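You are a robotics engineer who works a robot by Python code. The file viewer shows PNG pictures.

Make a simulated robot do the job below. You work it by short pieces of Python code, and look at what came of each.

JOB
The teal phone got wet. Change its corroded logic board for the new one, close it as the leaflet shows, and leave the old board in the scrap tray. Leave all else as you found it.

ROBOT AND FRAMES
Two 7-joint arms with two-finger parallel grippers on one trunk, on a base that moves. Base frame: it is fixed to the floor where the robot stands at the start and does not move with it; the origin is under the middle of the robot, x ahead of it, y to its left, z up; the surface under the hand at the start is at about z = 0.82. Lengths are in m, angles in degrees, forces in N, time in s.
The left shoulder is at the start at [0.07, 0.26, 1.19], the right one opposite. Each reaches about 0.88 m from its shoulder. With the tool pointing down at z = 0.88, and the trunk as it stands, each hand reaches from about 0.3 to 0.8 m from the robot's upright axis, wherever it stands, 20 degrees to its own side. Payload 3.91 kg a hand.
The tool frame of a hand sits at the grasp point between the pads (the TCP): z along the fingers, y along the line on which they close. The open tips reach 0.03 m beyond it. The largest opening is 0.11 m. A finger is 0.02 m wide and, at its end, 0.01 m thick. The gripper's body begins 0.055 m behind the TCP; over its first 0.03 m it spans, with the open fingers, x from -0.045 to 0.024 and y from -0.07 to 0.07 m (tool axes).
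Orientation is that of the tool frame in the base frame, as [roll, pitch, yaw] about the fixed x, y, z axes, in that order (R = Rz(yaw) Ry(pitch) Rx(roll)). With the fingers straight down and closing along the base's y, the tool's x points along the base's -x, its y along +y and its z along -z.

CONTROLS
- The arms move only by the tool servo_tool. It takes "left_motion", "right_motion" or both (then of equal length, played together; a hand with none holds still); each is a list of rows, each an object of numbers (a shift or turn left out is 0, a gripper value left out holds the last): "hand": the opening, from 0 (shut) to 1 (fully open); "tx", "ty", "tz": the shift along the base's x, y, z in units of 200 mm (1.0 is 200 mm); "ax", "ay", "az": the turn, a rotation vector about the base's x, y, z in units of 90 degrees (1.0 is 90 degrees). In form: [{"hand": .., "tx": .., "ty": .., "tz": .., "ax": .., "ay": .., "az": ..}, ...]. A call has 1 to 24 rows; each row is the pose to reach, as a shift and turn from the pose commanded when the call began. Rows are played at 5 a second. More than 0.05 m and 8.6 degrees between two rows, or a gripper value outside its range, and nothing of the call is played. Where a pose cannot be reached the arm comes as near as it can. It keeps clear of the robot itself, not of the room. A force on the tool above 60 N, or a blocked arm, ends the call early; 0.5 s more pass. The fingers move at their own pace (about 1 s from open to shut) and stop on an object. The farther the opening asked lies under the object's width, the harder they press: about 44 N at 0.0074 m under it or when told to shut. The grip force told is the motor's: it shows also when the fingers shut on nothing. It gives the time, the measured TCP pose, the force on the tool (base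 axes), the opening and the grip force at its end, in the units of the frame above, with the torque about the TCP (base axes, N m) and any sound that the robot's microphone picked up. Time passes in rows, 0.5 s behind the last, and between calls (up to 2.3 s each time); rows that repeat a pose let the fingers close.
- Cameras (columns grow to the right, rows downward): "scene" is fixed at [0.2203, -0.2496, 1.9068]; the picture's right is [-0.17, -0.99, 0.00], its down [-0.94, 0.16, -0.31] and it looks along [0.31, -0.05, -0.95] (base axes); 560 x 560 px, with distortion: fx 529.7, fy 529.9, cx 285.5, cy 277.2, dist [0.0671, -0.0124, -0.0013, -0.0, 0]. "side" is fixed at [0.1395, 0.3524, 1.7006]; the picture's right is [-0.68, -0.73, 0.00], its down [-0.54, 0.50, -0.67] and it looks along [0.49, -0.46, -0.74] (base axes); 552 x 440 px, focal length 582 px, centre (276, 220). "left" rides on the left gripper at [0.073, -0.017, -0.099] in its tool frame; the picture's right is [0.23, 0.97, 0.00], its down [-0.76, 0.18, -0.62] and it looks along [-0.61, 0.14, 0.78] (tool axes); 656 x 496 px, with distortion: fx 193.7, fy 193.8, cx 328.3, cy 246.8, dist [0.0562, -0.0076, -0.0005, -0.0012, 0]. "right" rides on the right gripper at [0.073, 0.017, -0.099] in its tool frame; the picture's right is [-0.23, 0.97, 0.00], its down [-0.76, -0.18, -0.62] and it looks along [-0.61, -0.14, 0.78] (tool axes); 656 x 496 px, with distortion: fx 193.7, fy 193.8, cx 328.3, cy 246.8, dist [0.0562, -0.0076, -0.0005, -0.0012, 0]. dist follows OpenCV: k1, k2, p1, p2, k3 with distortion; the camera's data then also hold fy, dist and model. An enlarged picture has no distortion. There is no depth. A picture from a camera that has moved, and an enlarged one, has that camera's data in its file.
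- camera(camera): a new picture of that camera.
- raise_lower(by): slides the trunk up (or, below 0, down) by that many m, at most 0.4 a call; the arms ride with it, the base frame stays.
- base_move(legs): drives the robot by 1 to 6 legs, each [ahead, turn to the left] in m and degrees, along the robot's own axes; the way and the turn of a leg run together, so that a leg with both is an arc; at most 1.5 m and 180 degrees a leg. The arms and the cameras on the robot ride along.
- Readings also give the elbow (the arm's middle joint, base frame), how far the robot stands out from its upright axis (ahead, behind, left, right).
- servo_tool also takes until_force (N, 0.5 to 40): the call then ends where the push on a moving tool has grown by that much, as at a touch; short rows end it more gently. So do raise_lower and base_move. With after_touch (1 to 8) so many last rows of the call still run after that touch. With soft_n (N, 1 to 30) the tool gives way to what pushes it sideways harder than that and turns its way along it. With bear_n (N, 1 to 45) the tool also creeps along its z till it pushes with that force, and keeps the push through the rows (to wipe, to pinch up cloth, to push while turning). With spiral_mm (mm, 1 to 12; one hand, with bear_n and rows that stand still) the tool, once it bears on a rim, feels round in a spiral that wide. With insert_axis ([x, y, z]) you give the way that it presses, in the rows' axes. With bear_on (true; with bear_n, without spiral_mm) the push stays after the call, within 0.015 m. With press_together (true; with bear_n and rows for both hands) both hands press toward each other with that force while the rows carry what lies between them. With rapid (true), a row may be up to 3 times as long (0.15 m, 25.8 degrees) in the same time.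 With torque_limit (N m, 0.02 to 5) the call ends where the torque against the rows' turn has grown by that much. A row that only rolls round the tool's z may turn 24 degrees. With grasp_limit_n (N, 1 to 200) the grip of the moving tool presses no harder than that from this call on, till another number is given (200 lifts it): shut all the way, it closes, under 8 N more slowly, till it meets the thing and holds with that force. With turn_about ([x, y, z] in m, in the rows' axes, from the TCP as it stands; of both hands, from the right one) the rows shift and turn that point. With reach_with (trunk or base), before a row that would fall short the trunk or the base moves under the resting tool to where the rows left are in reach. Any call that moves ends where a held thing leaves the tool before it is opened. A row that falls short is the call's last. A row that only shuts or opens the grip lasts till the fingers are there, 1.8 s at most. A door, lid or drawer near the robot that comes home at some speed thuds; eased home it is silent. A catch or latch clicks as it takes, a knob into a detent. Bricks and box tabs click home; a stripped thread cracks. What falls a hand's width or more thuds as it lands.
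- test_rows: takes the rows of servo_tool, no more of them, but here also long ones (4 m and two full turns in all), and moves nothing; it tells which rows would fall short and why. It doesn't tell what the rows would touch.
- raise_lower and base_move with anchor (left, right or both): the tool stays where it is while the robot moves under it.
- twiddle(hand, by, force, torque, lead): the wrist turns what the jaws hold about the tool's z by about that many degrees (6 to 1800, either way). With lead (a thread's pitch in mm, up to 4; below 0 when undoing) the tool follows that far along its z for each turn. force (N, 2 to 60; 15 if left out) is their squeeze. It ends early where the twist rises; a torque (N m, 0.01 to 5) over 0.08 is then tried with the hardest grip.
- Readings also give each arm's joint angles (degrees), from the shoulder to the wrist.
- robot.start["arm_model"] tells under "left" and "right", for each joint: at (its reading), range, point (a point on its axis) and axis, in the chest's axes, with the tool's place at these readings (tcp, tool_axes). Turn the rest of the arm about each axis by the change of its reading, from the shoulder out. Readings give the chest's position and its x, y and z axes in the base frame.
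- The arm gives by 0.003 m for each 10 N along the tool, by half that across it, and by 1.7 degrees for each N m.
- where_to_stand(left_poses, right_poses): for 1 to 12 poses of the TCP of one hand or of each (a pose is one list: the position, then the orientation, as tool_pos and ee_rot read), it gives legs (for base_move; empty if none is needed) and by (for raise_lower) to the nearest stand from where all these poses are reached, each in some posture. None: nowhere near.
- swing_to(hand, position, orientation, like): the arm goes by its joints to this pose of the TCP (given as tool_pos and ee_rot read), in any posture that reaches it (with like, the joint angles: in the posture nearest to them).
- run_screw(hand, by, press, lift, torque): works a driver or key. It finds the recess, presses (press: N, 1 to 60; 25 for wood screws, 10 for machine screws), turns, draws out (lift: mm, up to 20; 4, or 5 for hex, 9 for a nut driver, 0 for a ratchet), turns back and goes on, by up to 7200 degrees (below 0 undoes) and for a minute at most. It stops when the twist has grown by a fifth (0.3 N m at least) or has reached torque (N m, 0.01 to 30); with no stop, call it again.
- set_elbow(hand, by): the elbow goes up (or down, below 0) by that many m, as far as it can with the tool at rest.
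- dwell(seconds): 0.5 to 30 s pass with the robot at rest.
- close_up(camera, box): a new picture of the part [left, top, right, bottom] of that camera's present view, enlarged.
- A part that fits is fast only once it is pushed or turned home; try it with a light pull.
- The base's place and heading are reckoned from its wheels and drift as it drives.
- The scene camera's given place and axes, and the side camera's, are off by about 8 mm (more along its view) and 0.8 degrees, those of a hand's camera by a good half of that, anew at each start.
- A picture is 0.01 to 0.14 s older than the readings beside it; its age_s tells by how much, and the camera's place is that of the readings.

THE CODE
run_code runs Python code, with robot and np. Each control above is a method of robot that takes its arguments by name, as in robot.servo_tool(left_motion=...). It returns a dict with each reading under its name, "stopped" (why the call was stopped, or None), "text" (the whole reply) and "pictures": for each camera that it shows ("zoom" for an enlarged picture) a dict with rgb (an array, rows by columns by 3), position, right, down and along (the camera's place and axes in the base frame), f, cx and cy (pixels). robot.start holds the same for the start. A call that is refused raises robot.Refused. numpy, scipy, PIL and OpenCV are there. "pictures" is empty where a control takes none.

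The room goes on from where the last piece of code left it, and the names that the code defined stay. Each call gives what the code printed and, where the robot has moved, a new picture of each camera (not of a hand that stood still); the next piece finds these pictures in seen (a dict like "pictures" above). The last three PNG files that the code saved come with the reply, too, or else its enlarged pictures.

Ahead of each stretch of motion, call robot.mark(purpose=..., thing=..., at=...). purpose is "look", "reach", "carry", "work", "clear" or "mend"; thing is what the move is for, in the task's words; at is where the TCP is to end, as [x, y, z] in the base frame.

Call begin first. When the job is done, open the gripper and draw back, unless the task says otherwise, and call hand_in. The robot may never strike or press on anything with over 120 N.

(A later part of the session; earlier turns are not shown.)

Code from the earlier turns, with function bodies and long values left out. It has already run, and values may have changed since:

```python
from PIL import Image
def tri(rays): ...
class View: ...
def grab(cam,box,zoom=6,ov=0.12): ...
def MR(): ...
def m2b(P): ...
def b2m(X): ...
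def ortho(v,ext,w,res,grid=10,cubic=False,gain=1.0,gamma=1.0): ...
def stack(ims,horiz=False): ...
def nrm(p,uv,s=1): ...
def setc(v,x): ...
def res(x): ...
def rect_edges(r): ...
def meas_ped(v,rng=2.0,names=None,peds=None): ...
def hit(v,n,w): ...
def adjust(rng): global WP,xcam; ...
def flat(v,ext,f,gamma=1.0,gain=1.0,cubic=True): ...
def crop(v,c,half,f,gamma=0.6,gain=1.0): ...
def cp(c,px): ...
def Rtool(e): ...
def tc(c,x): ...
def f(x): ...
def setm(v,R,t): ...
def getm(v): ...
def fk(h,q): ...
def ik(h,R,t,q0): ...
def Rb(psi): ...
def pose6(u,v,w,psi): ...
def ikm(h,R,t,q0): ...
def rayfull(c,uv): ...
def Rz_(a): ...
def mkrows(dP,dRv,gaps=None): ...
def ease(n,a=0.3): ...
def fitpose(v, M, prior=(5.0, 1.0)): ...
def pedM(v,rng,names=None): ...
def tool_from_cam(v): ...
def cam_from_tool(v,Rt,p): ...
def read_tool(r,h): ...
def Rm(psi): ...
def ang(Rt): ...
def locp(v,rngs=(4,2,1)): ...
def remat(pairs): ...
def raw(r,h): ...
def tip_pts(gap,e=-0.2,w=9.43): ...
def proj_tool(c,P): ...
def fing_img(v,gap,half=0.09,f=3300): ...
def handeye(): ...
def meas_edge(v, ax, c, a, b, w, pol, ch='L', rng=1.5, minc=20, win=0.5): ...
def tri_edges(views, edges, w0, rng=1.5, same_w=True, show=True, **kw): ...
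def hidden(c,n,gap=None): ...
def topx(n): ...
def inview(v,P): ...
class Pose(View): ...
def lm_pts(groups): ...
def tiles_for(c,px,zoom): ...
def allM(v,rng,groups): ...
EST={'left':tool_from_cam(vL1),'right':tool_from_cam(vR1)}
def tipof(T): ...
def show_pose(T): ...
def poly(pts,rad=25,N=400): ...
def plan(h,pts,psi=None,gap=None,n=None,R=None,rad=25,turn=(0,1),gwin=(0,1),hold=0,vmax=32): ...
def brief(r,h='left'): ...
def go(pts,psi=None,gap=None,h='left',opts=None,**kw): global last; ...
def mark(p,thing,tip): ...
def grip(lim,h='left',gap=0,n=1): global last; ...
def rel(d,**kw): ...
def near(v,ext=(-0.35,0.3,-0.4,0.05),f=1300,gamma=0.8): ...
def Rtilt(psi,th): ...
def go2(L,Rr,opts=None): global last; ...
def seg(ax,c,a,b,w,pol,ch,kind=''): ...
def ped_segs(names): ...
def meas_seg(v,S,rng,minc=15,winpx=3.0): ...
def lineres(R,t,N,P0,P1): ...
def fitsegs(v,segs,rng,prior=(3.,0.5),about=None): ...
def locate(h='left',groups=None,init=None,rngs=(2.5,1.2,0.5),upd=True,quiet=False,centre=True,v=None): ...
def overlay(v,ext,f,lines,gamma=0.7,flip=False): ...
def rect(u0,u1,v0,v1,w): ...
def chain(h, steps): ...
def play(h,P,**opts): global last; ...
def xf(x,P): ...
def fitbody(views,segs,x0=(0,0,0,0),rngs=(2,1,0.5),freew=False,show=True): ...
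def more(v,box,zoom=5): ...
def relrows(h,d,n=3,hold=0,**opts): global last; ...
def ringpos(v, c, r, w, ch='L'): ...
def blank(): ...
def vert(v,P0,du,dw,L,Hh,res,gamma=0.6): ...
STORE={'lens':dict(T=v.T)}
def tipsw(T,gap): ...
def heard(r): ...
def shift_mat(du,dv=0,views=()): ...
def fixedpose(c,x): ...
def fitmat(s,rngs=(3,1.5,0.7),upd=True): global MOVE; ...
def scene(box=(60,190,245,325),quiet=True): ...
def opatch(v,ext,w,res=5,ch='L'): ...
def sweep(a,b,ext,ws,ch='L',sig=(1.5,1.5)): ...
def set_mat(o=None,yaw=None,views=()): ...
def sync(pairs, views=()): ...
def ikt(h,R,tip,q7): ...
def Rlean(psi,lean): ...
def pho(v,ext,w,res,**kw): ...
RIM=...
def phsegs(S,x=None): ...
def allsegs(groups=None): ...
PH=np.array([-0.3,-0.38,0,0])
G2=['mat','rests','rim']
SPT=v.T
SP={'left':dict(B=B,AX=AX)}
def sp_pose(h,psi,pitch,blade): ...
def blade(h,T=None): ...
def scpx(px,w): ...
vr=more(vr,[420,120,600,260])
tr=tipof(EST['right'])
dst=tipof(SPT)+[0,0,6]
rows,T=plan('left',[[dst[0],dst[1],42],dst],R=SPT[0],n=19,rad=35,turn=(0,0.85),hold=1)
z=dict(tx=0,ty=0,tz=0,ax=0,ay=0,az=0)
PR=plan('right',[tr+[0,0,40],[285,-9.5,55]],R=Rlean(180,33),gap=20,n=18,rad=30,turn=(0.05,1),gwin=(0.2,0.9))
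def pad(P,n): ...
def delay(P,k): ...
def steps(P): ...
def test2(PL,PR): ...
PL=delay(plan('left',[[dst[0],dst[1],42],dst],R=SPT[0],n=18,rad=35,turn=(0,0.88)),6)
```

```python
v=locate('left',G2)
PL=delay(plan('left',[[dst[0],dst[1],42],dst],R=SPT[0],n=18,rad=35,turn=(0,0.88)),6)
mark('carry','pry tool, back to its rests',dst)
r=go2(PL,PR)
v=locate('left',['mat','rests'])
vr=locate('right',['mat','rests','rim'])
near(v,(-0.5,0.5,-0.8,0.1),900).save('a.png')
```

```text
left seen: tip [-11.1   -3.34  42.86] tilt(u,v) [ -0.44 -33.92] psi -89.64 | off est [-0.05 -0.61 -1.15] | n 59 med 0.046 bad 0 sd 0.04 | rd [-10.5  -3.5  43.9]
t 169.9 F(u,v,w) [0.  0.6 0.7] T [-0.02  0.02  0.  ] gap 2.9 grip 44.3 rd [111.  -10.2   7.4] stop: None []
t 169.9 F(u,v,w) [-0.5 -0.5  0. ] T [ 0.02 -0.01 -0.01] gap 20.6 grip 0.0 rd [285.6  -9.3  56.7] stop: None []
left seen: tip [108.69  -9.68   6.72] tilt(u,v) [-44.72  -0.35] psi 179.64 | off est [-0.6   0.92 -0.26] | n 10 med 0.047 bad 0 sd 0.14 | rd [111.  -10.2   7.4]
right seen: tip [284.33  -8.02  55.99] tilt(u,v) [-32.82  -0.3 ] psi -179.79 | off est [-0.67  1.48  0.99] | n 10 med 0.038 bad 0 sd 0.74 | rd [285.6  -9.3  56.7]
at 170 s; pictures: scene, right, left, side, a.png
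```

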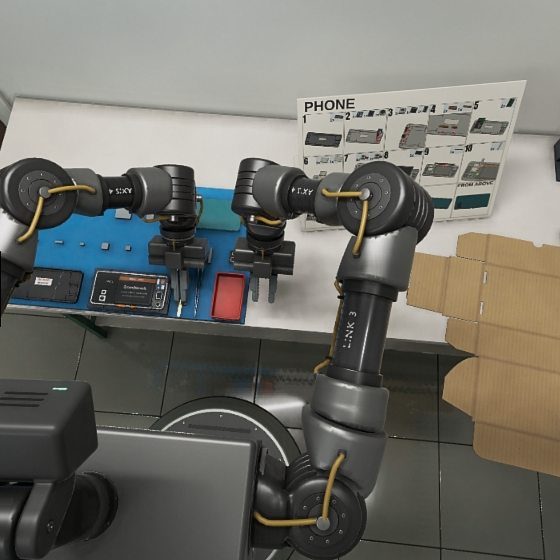

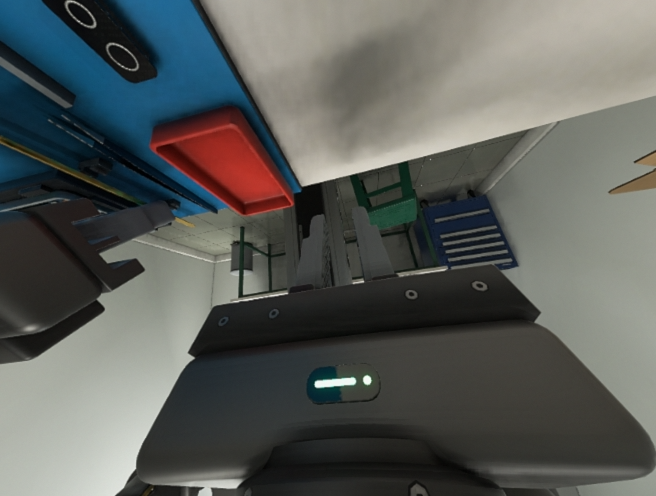

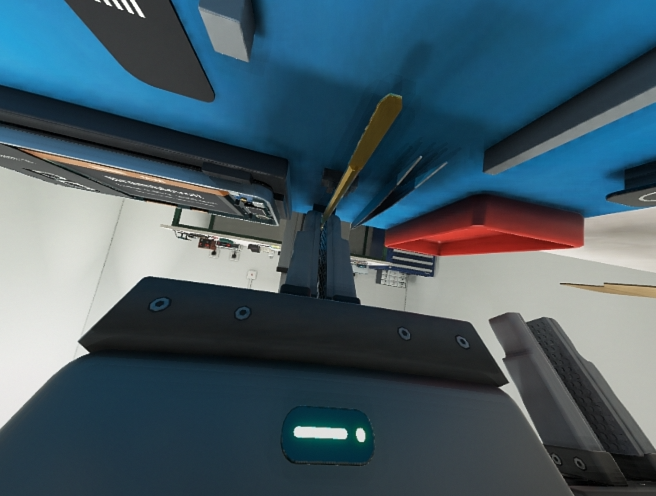

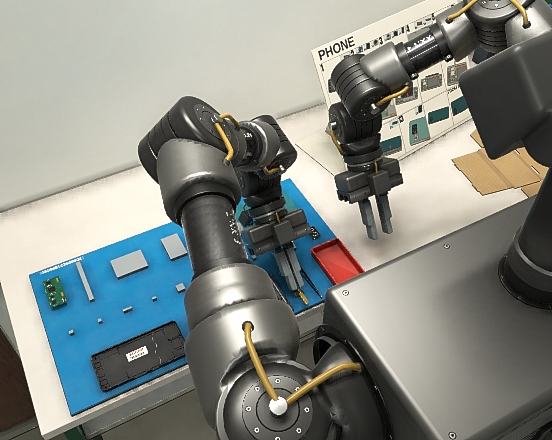

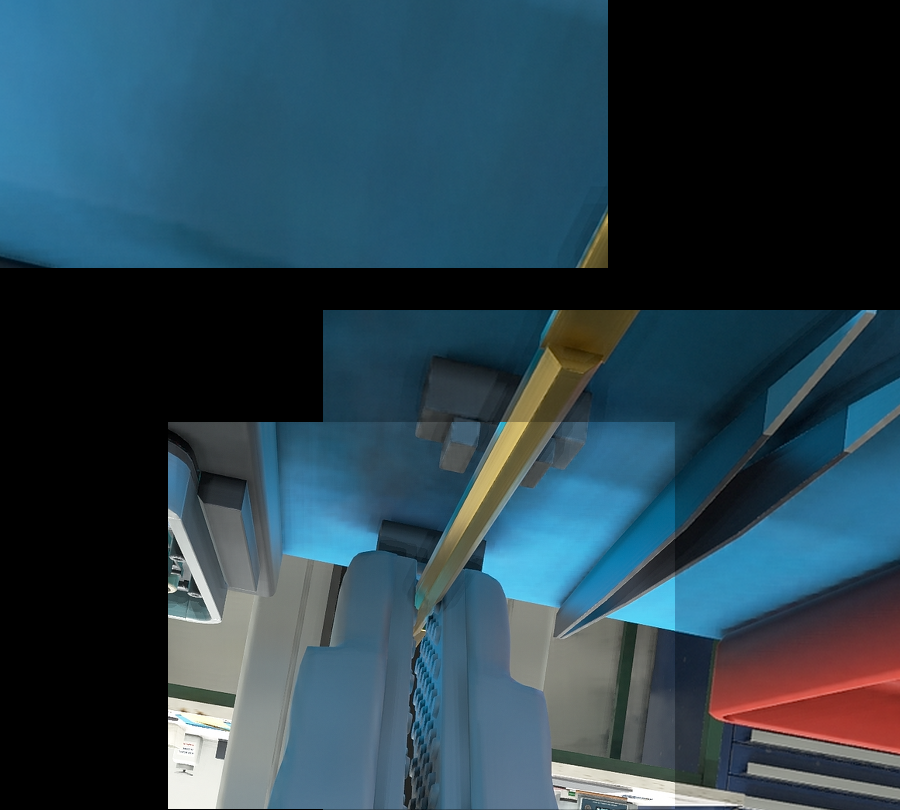

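```python
d2=tipof(SPT)+[0.4,0.3,0.2]
mark('carry','pry tool, onto its rests',d2)
rows,T=plan('left',[d2],R=SPT[0],n=3,hold=1)
rows+=[dict(rows[-1],hand=16/110)]*2
r=play('left',(rows,T))
v=locate('left',['mat','rests'])
near(v,(-0.5,0.5,-0.8,0.1),900).save('a.png')
s=scene(); ortho(s,(80,150,-60,40),0,8,grid=10,cubic=True).save('b.png')
```

```text
t 171.3 F(u,v,w) [-0.7  0.   0. ] T [ 0.01 -0.03  0.  ] gap 15.6 grip 0.1 rd [110.4  -9.2   1.1] stop: None []
left seen: tip [110.68 -10.65   1.9 ] tilt(u,v) [-46.16  -1.18] psi 179.69 | off est [ 0.98 -0.34  0.73] | n 15 med 0.047 bad 0 sd 0.06 | rd [110.4  -9.2   1.1]
at 171 s; pictures: scene, left, side, a.png, b.png
```

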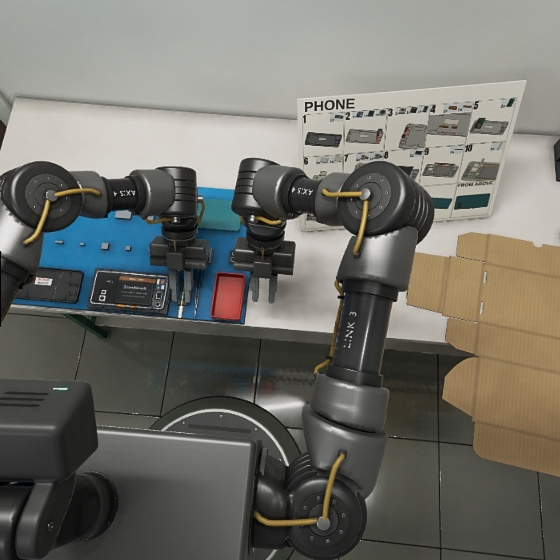

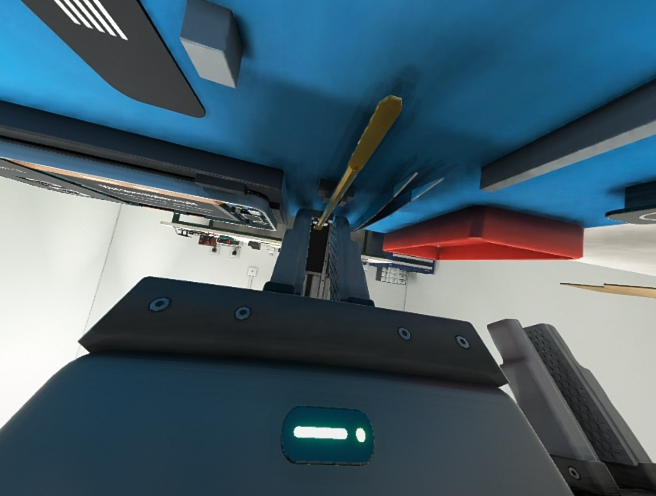

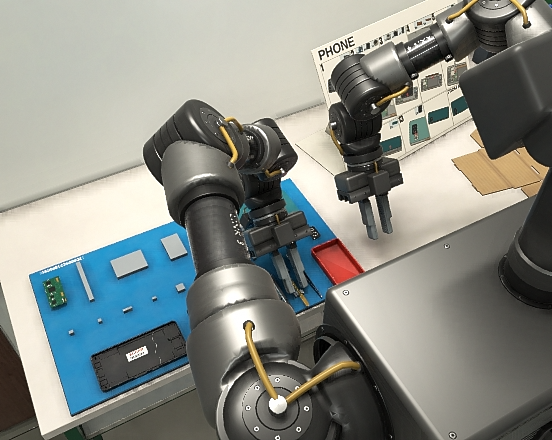

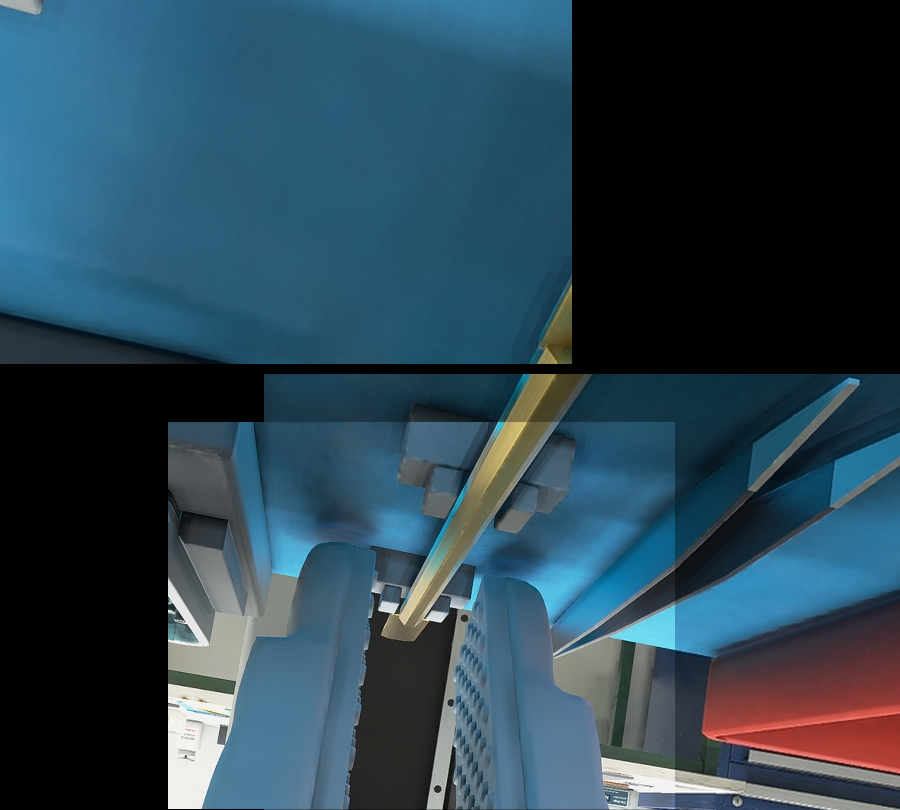

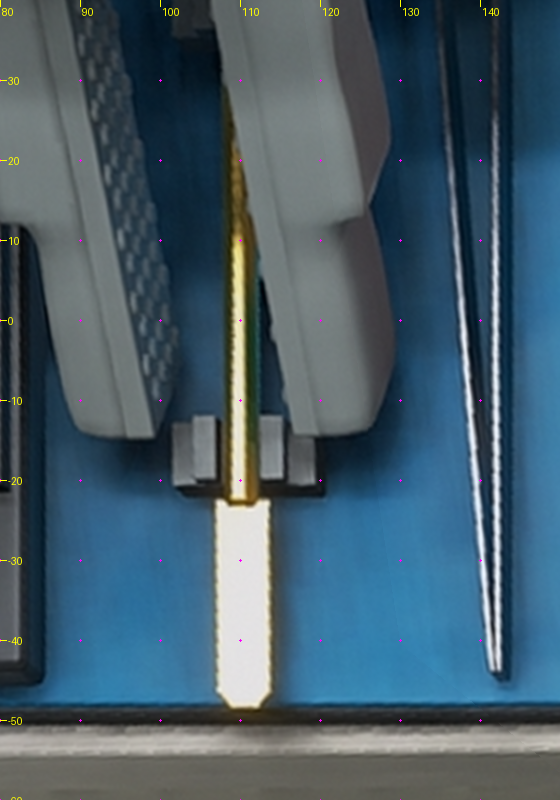

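```python
t=tipof(EST['left']); tr=tipof(EST['right'])
dl=np.array([-52,-0.4,16]); dr=np.array([110,0,3.0])
PL=plan('left',[t+[0,4,38],[-45,-0.4,42],dl],psi=-90,gap=69.3,n=21,rad=22,turn=(0.1,0.95),gwin=(0.3,0.9),hold=1)
PR=delay(plan('right',[[110,6,45],dr],R=Rlean(180,33),gap=16,n=13,rad=35,hold=1),10)
test2(PL,PR)
```

```text
(22, np.float64(15.2), np.float64(7.89)) (24, np.float64(22.6), np.float64(0.04)) every row is in reach
at 171 s; pictures: scene, side
```

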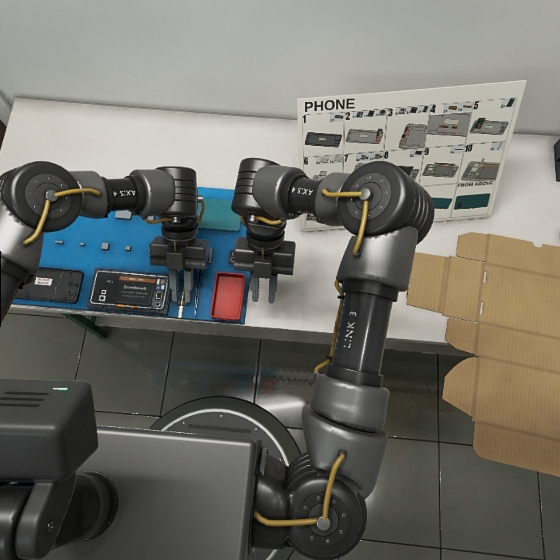

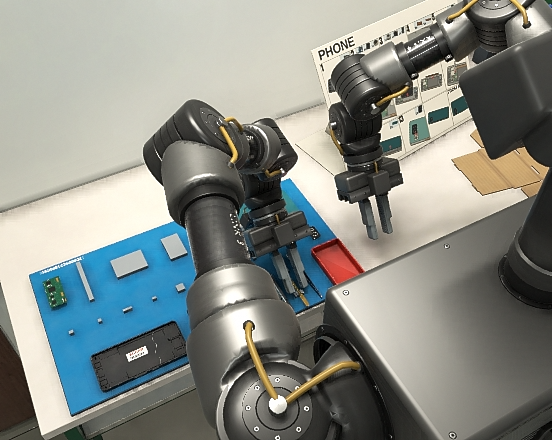

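```python
mark('reach','pry tool (right hand), upper inner cover (left hand)',dr)
r=go2(PL,PR)
v=locate('left',['label','mat','rim'])
vr=locate('right',['mat','rests','rim'])
near(vr,(-0.5,0.5,-0.8,0.1),900).save('a.png')
ortho(v,(-85,-15,-45,45),10.7,10,cubic=True,gamma=0.7,grid=5).save('b.png')
```

```text
t 176.8 F(u,v,w) [-0.4  0.3  0.3] T [ 0.01 -0.02 -0.05] gap 68.6 grip 0.1 rd [-51.7  -0.4  15. ] stop: None []
t 176.8 F(u,v,w) [-1.2 -0.  -1.2] T [-0.01  0.04  0.  ] gap 17.6 grip 0.0 rd [110.6   1.9   1.8] stop: None []
left seen: tip [-52.52  -1.07  16.34] tilt(u,v) [-0.55  0.08] psi -89.92 | off est [-0.52 -0.67  0.34] | n 55 med 0.049 bad 1 sd 0.08 | rd [-51.7  -0.4  15. ]
right seen: tip [110.07   1.04   1.83] tilt(u,v) [-33.16   0.45] psi 179.74 | off est [ 0.07  1.04 -1.17] | n 41 med 0.057 bad 3 sd 0.05 | rd [110.6   1.9   1.8]
at 177 s; pictures: scene, right, left, side, a.png, b.png
```

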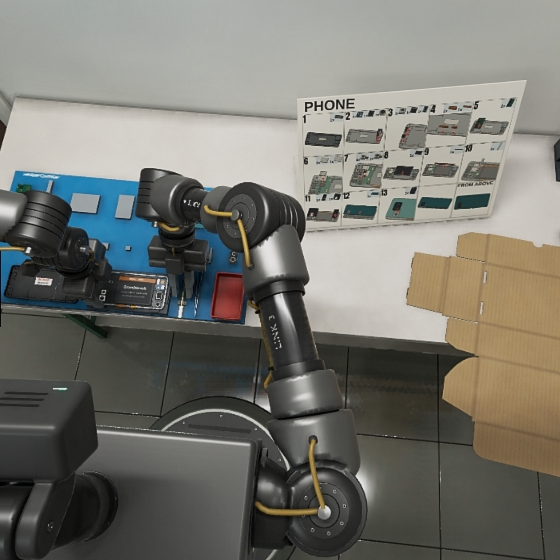

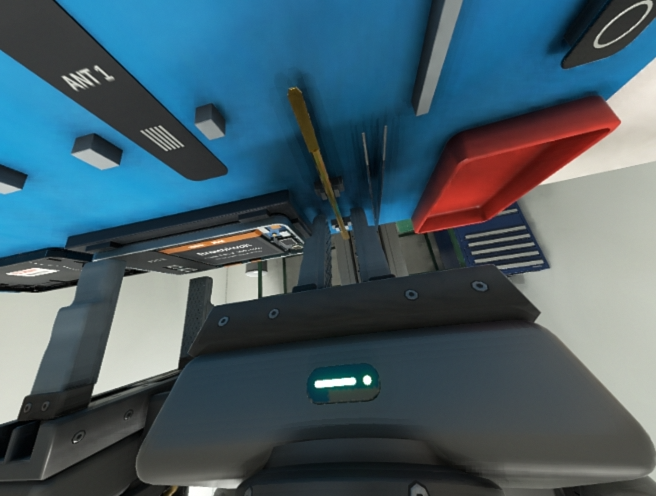

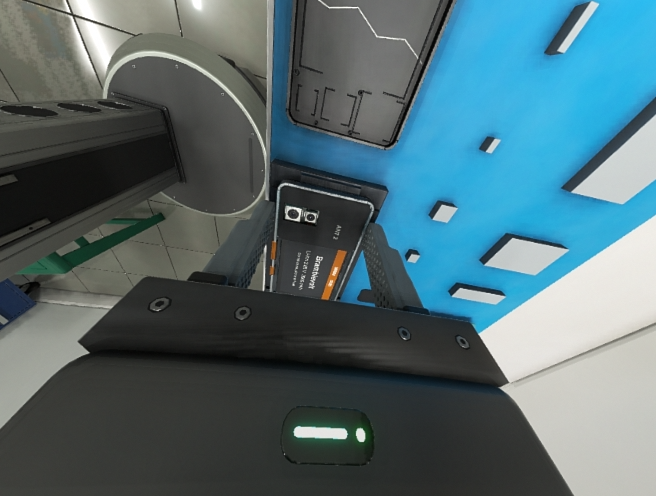

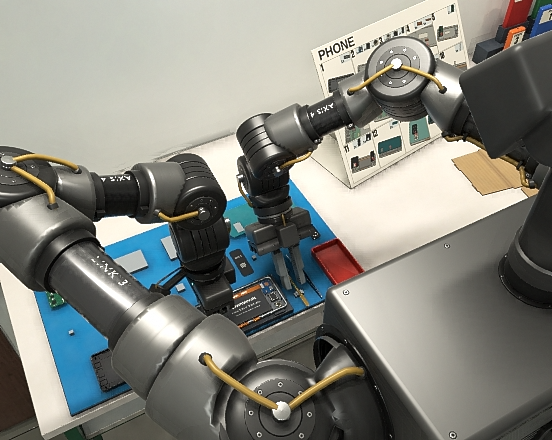

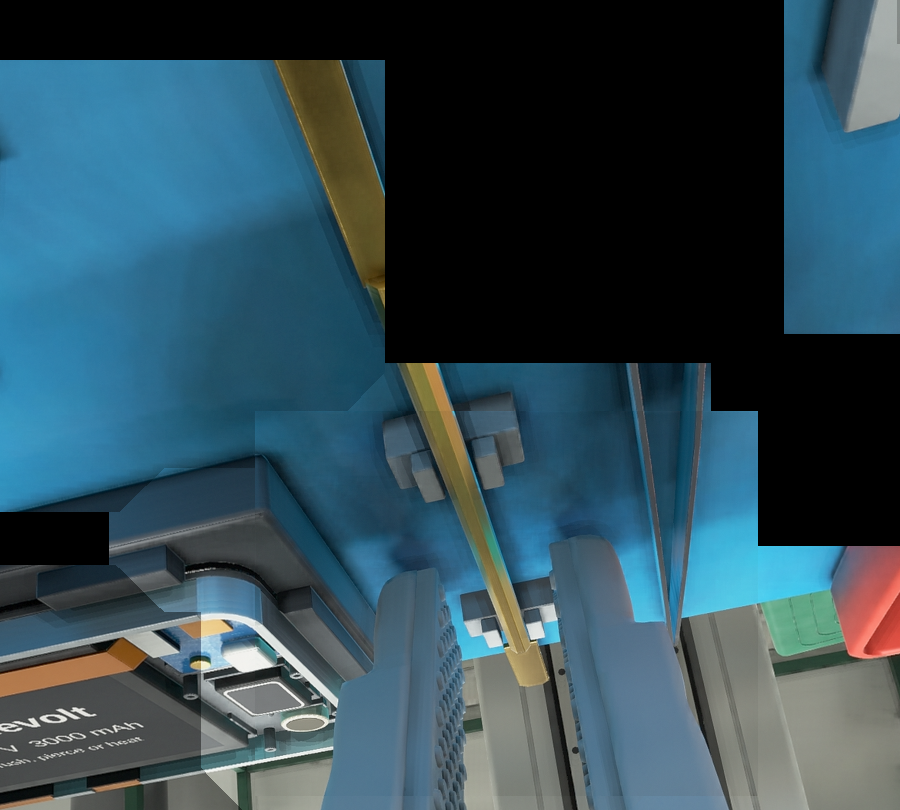

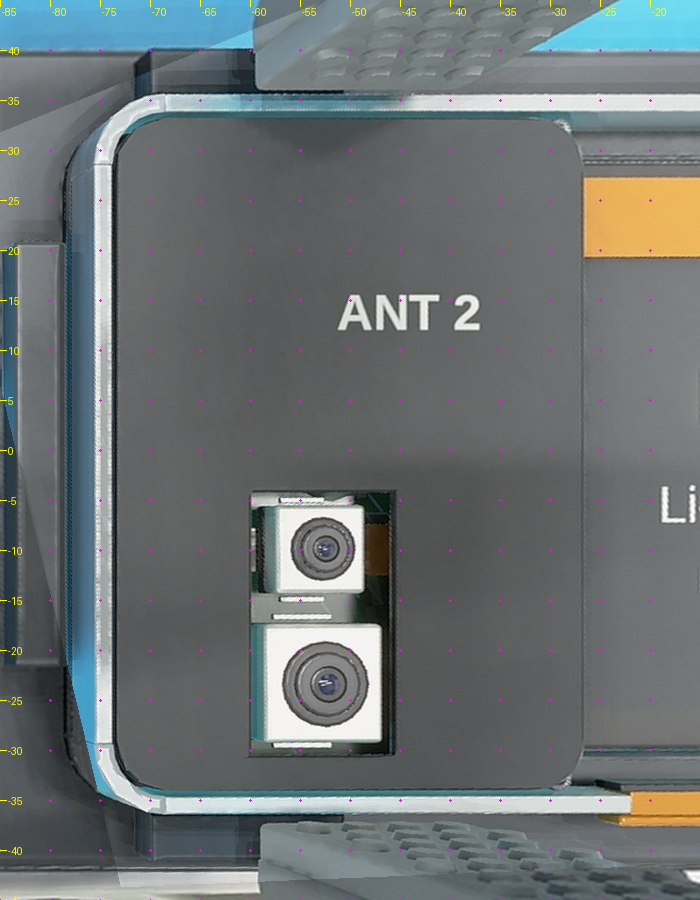

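```python
print(blade('left',SPT), SPT[0]@SP['left']['AX'])
rows,T=plan('right',[[110,0.6,-0.3]],R=Rlean(180,33),n=2)
rows+=[dict(rows[-1],hand=0)]*3
r=play('right',(rows,T),grasp_limit_n=200)
vr=locate('right',['mat','rests','rim'])
near(vr,(-0.5,0.5,-0.8,0.1),900).save('a.png')
s=scene(); ortho(s,(80,150,-60,40),0,8,grid=10,cubic=True).save('b.png')
```

```text
[109.5303 -48.9998   0.2003] [ 0.006  -1.      0.0001]
t 178.6 F(u,v,w) [-0.7  0.1  0.6] T [ 0.03 -0.    0.03] gap 2.8 grip 44.2 rd [111.1   1.5   1. ] stop: None []
right seen: tip [110.07   0.73   0.23] tilt(u,v) [-32.89  -0.  ] psi -179.67 | off est [0.07 0.13 0.53] | n 41 med 0.065 bad 2 sd 0.05 | rd [111.1   1.5   1. ]
at 179 s; pictures: scene, right, side, a.png, b.png
```

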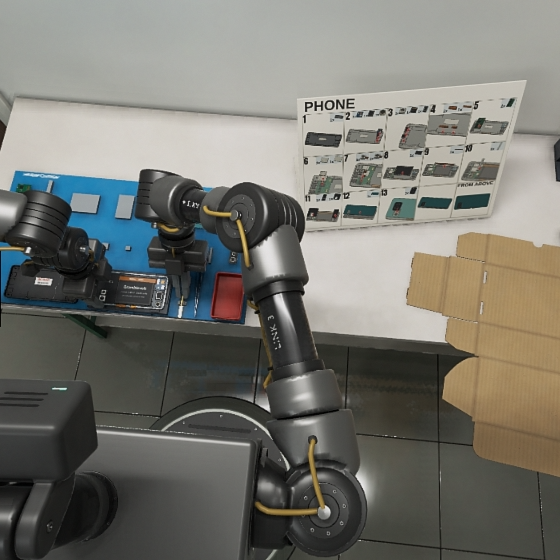

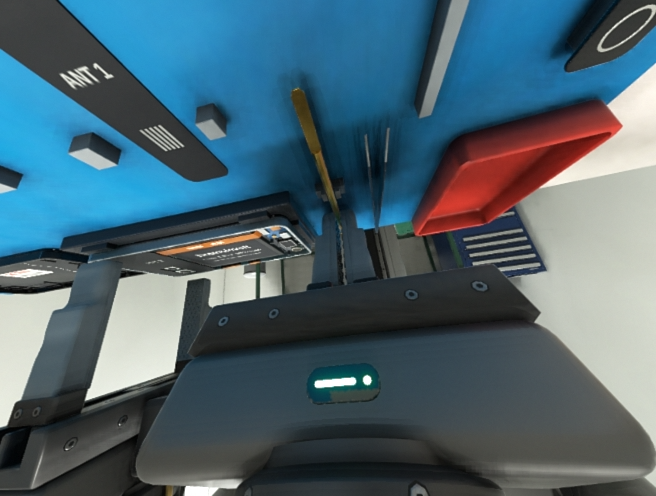

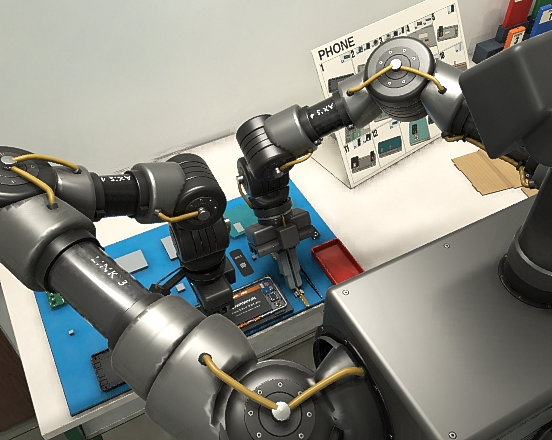

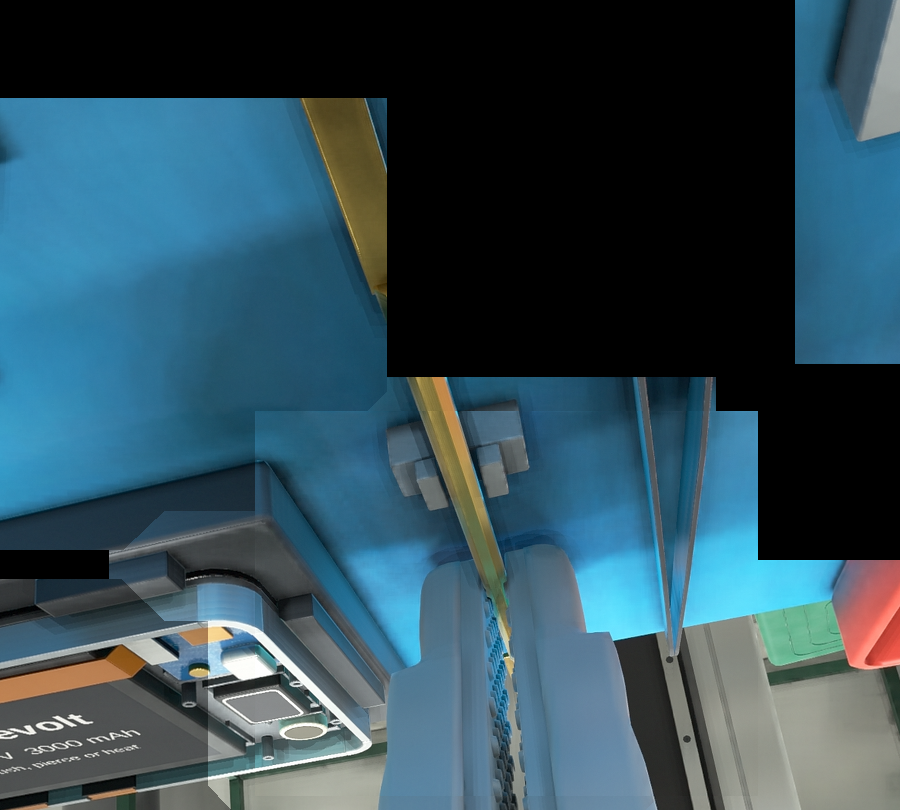

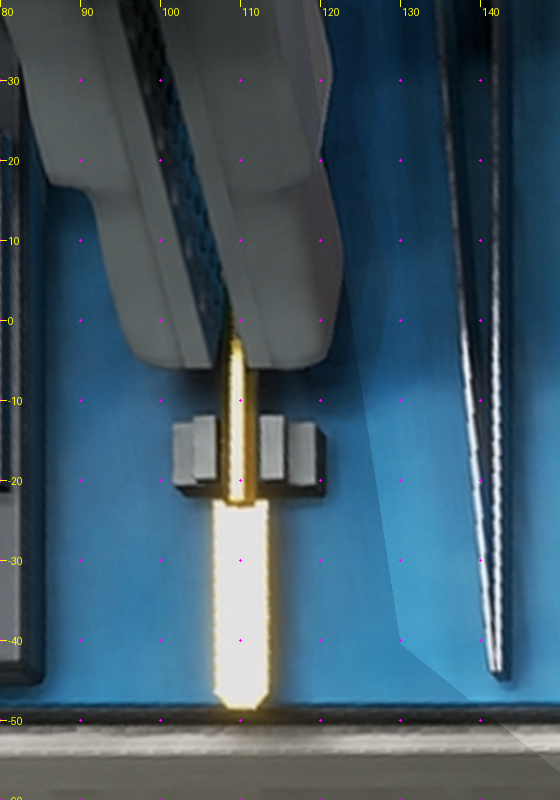

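```python
T=EST['right']; SPR=T
B=T[0].T@(np.array([110.2,-49,0.2])-T[1]); B[1]=0; AX=T[0].T@np.array([0,-1,0.]); AX[1]=0; AX/=np.linalg.norm(AX)
SP['right']=dict(B=B,AX=AX); print(SP)
ims=[]
for box in ([385,150,440,190],[420,150,475,190],[455,148,510,188]):
    z=robot.close_up(camera='scene',box=box)['pictures']['zoom']; ims.append(Image.fromarray(np.asarray(z['rgb']).astype(np.uint8)))
stack(ims,True).save('a.png')
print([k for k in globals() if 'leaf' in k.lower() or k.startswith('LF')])
import os; print(sorted(os.listdir('.')))
```

```text
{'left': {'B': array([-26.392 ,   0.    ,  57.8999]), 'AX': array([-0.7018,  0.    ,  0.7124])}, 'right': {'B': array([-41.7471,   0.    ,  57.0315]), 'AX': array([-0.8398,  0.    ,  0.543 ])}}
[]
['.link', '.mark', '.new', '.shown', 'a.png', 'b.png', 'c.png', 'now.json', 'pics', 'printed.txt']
at 179 s; pictures: a.png
```

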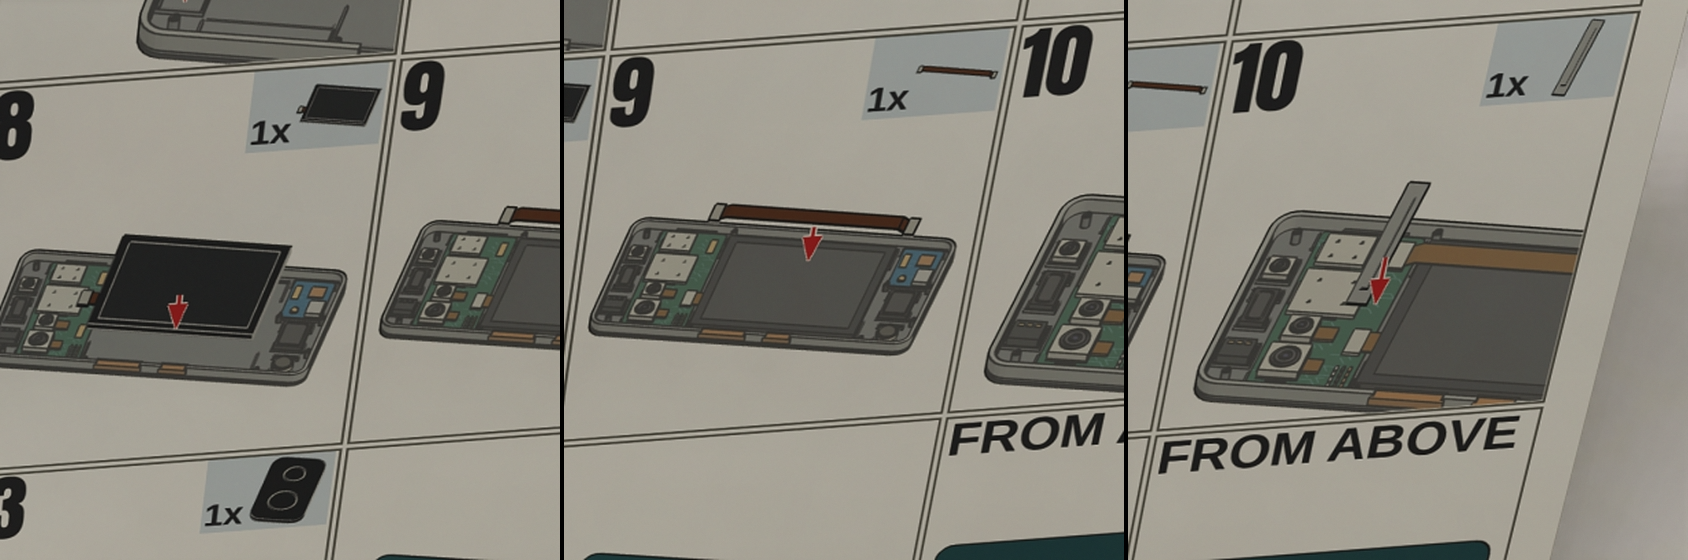

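```python
R,tp=sp_pose('right',90,11,[-21.5,2,12]); print(tp)
tr=tipof(EST['right']); t=tipof(EST['left'])
PR=plan('right',[tr+[0,0,40],tp+[25,0,18],tp],R=R,n=20,rad=22,turn=(0.12,0.9),hold=2)
PL=delay(plan('left',[[-52,-0.4,13]],psi=-90,gap=69.3,n=3),16)
test2(PL,PR)
```

```text
[27.3145  2.     21.5218]
(19, np.float64(1.6), np.float64(0.27)) (22, np.float64(8.5), np.float64(8.31)) every row is in reach
at 179 s; pictures: scene, side
```

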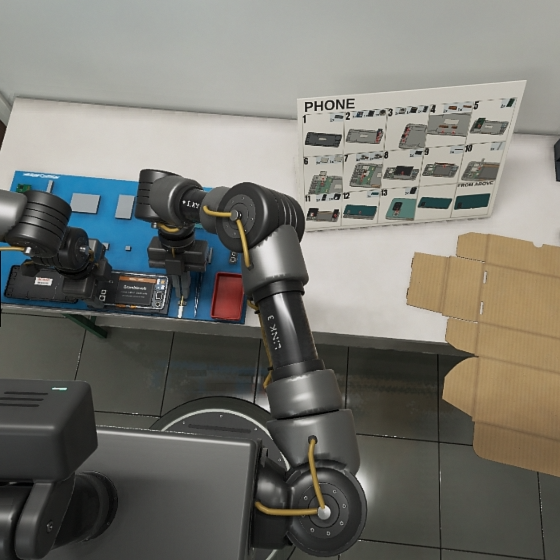

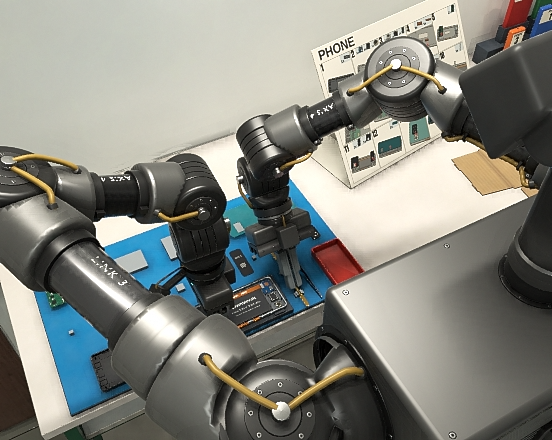

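```python
mark('reach','upper inner cover, with the pry tool',tp)
r=go2(PL,PR)
v=locate('left',['label','mat','rim']); x=fitbody([v],RIM,PH); PH[:]=x
vr=locate('right',G2); print(blade('right'))
v=more(v,[270,215,360,290])
ortho(v,(-40,0,-14,18),10,24,cubic=True,gamma=0.8,grid=2).save('a.png')
```

```text
t 183.2 F(u,v,w) [0.9 0.2 0.9] T [-0.01  0.01  0.  ] gap 68.6 grip 0.1 rd [-50.4  -1.2  13.4] stop: None []
t 183.2 F(u,v,w) [-0.1  0.7  0.3] T [0.01 0.01 0.01] gap 2.8 grip 43.8 rd [27.  -0.7 21.5] stop: None []
left seen: tip [-51.92  -0.15  13.76] tilt(u,v) [-0.1   0.08] psi -89.92 | off est [0.08 0.25 0.76] | n 52 med 0.047 bad 2 sd 0.08 | rd [-50.4  -1.2  13.4]
body [ 0.38 -0.32  0.14  0.  ] sd [0.04 0.05 0.12 0.  ] n 10 res []
right seen: tip [26.71  0.02 21.25] tilt(u,v) [-0.25 21.69] psi 89.89 | off est [-0.6  -1.98 -0.27] | n 74 med 0.041 bad 1 sd 0.04 | rd [27.  -0.7 21.5]
[-22.0697  -0.025   11.5609]
at 183 s; pictures: scene, right, side, a.png
```

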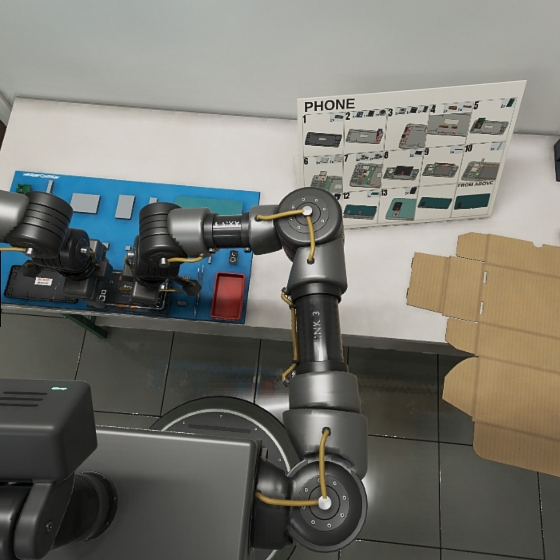

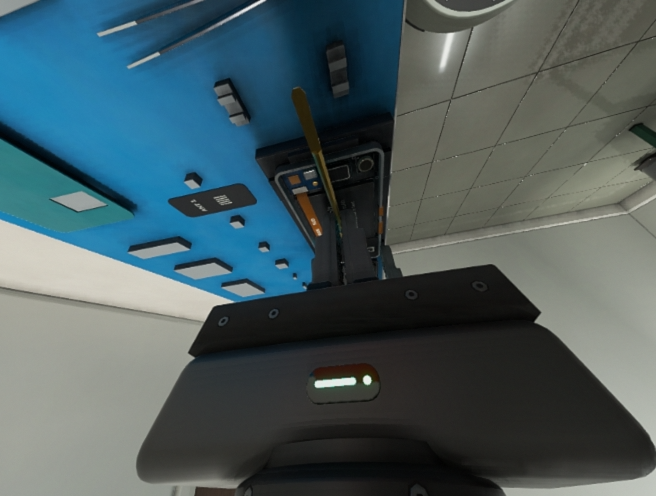

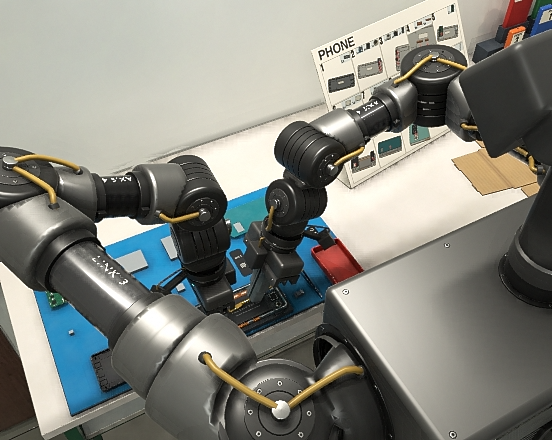

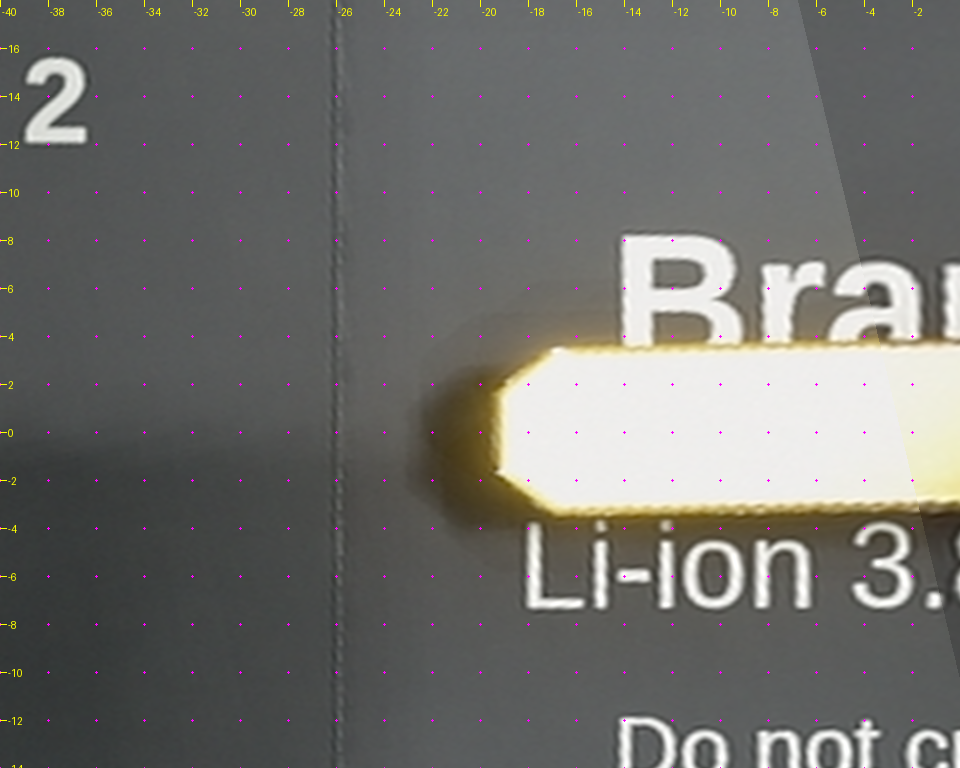

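```python
tr=tipof(EST['right']); b=blade('right')
d=np.array([-24.5,1.0,8.6])-b
mark('work','upper inner cover, with the pry tool',tr+d)
r=go([tr+d],h='right',n=3,hold=2)
vr=locate('right',G2); print(blade('right'))
v=locate('left',['label','mat','rim']); v=more(v,[270,215,360,290])
ortho(v,(-40,0,-14,18),10,24,cubic=True,gamma=0.8,grid=2).save('a.png')
```

```text
t 184.3 F(u,v,w) [ 0.2  0.1 -1. ] T [-0.01  0.01  0.  ] gap 2.8 grip 43.7 rd [25.5  1.4 18.5] stop: None []
right seen: tip [24.46  1.52 18.79] tilt(u,v) [-0.28 21.71] psi 89.90 | off est [0.18 0.47 0.5 ] | n 71 med 0.054 bad 4 sd 0.04 | rd [25.5  1.4 18.5]
[-24.3274   1.4544   9.1153]
left seen: tip [-51.89  -0.02  13.74] tilt(u,v) [-0.09  0.08] psi -89.93 | off est [ 0.03  0.13 -0.01] | n 52 med 0.042 bad 2 sd 0.08 | rd [-50.4  -1.1  13.5]
at 184 s; pictures: scene, side, a.png
```

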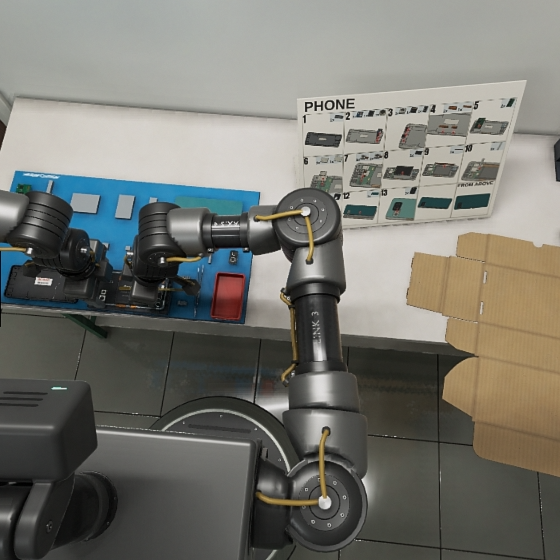

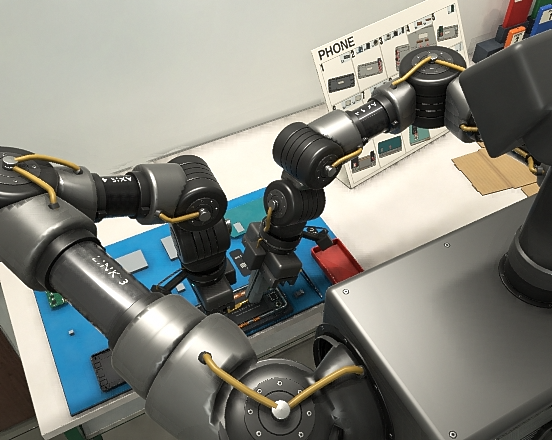

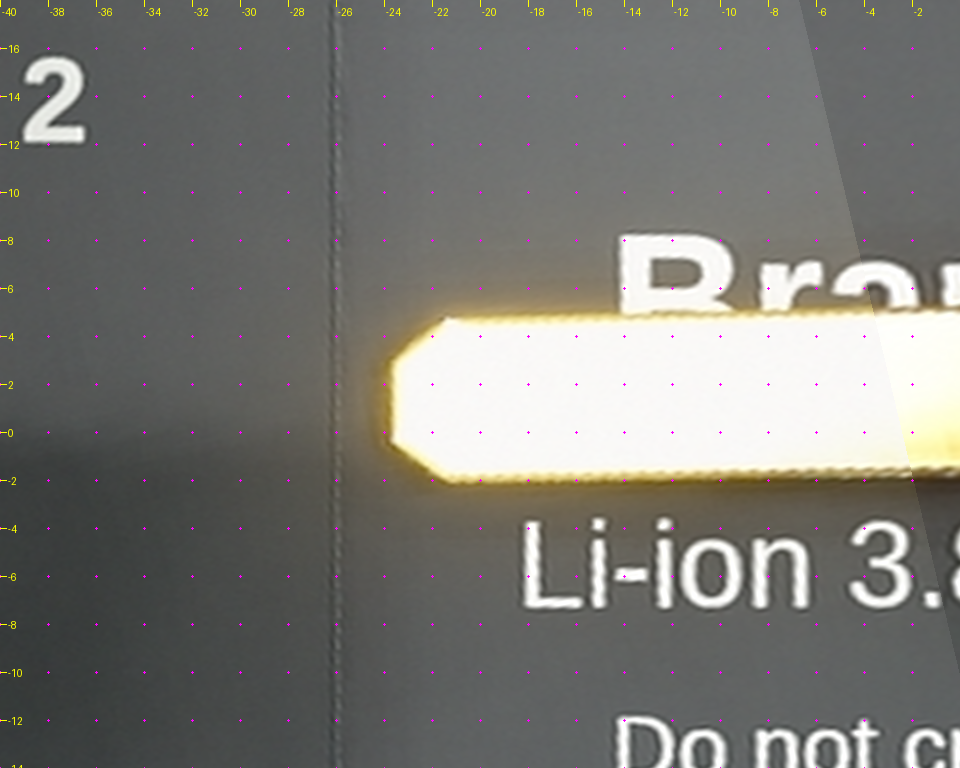

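```python
tr=tipof(EST['right'])
P=chain('right',[dict(pts=[tr+[-0.8,0,-0.85]],n=2),dict(pts=[tr+[-7.3,0,-1.1]],n=4,hold=2)])
r=play('right',P,until_force=4.5)
vr=locate('right',G2); print(blade('right'))
v=locate('left',['label','mat','rim']); v=more(v,[270,215,360,290]); x=fitbody([v],RIM,PH)
ortho(v,(-40,0,-14,18),10,24,cubic=True,gamma=0.8,grid=2).save('a.png')
```

```text
t 186.1 F(u,v,w) [-0.1 -0.2 -0.4] T [0.01 0.02 0.  ] gap 2.8 grip 44.2 rd [17.   1.4 17.4] stop: None []
right seen: tip [17.48  1.36 17.96] tilt(u,v) [-0.26 21.67] psi 89.92 | off est [ 0.33 -0.16  0.27] | n 76 med 0.052 bad 3 sd 0.04 | rd [17.   1.4 17.4]
[-31.2949   1.2918   8.2566]
left seen: tip [-51.84  -0.12  13.82] tilt(u,v) [-0.1   0.09] psi -89.91 | off est [ 0.05 -0.1   0.08] | n 52 med 0.044 bad 2 sd 0.08 | rd [-50.3  -1.2  13.5]
body [ 0.36 -0.32  0.12  0.  ] sd [0.04 0.04 0.12 0.  ] n 10 res []
at 186 s; pictures: scene, right, side, a.png
```

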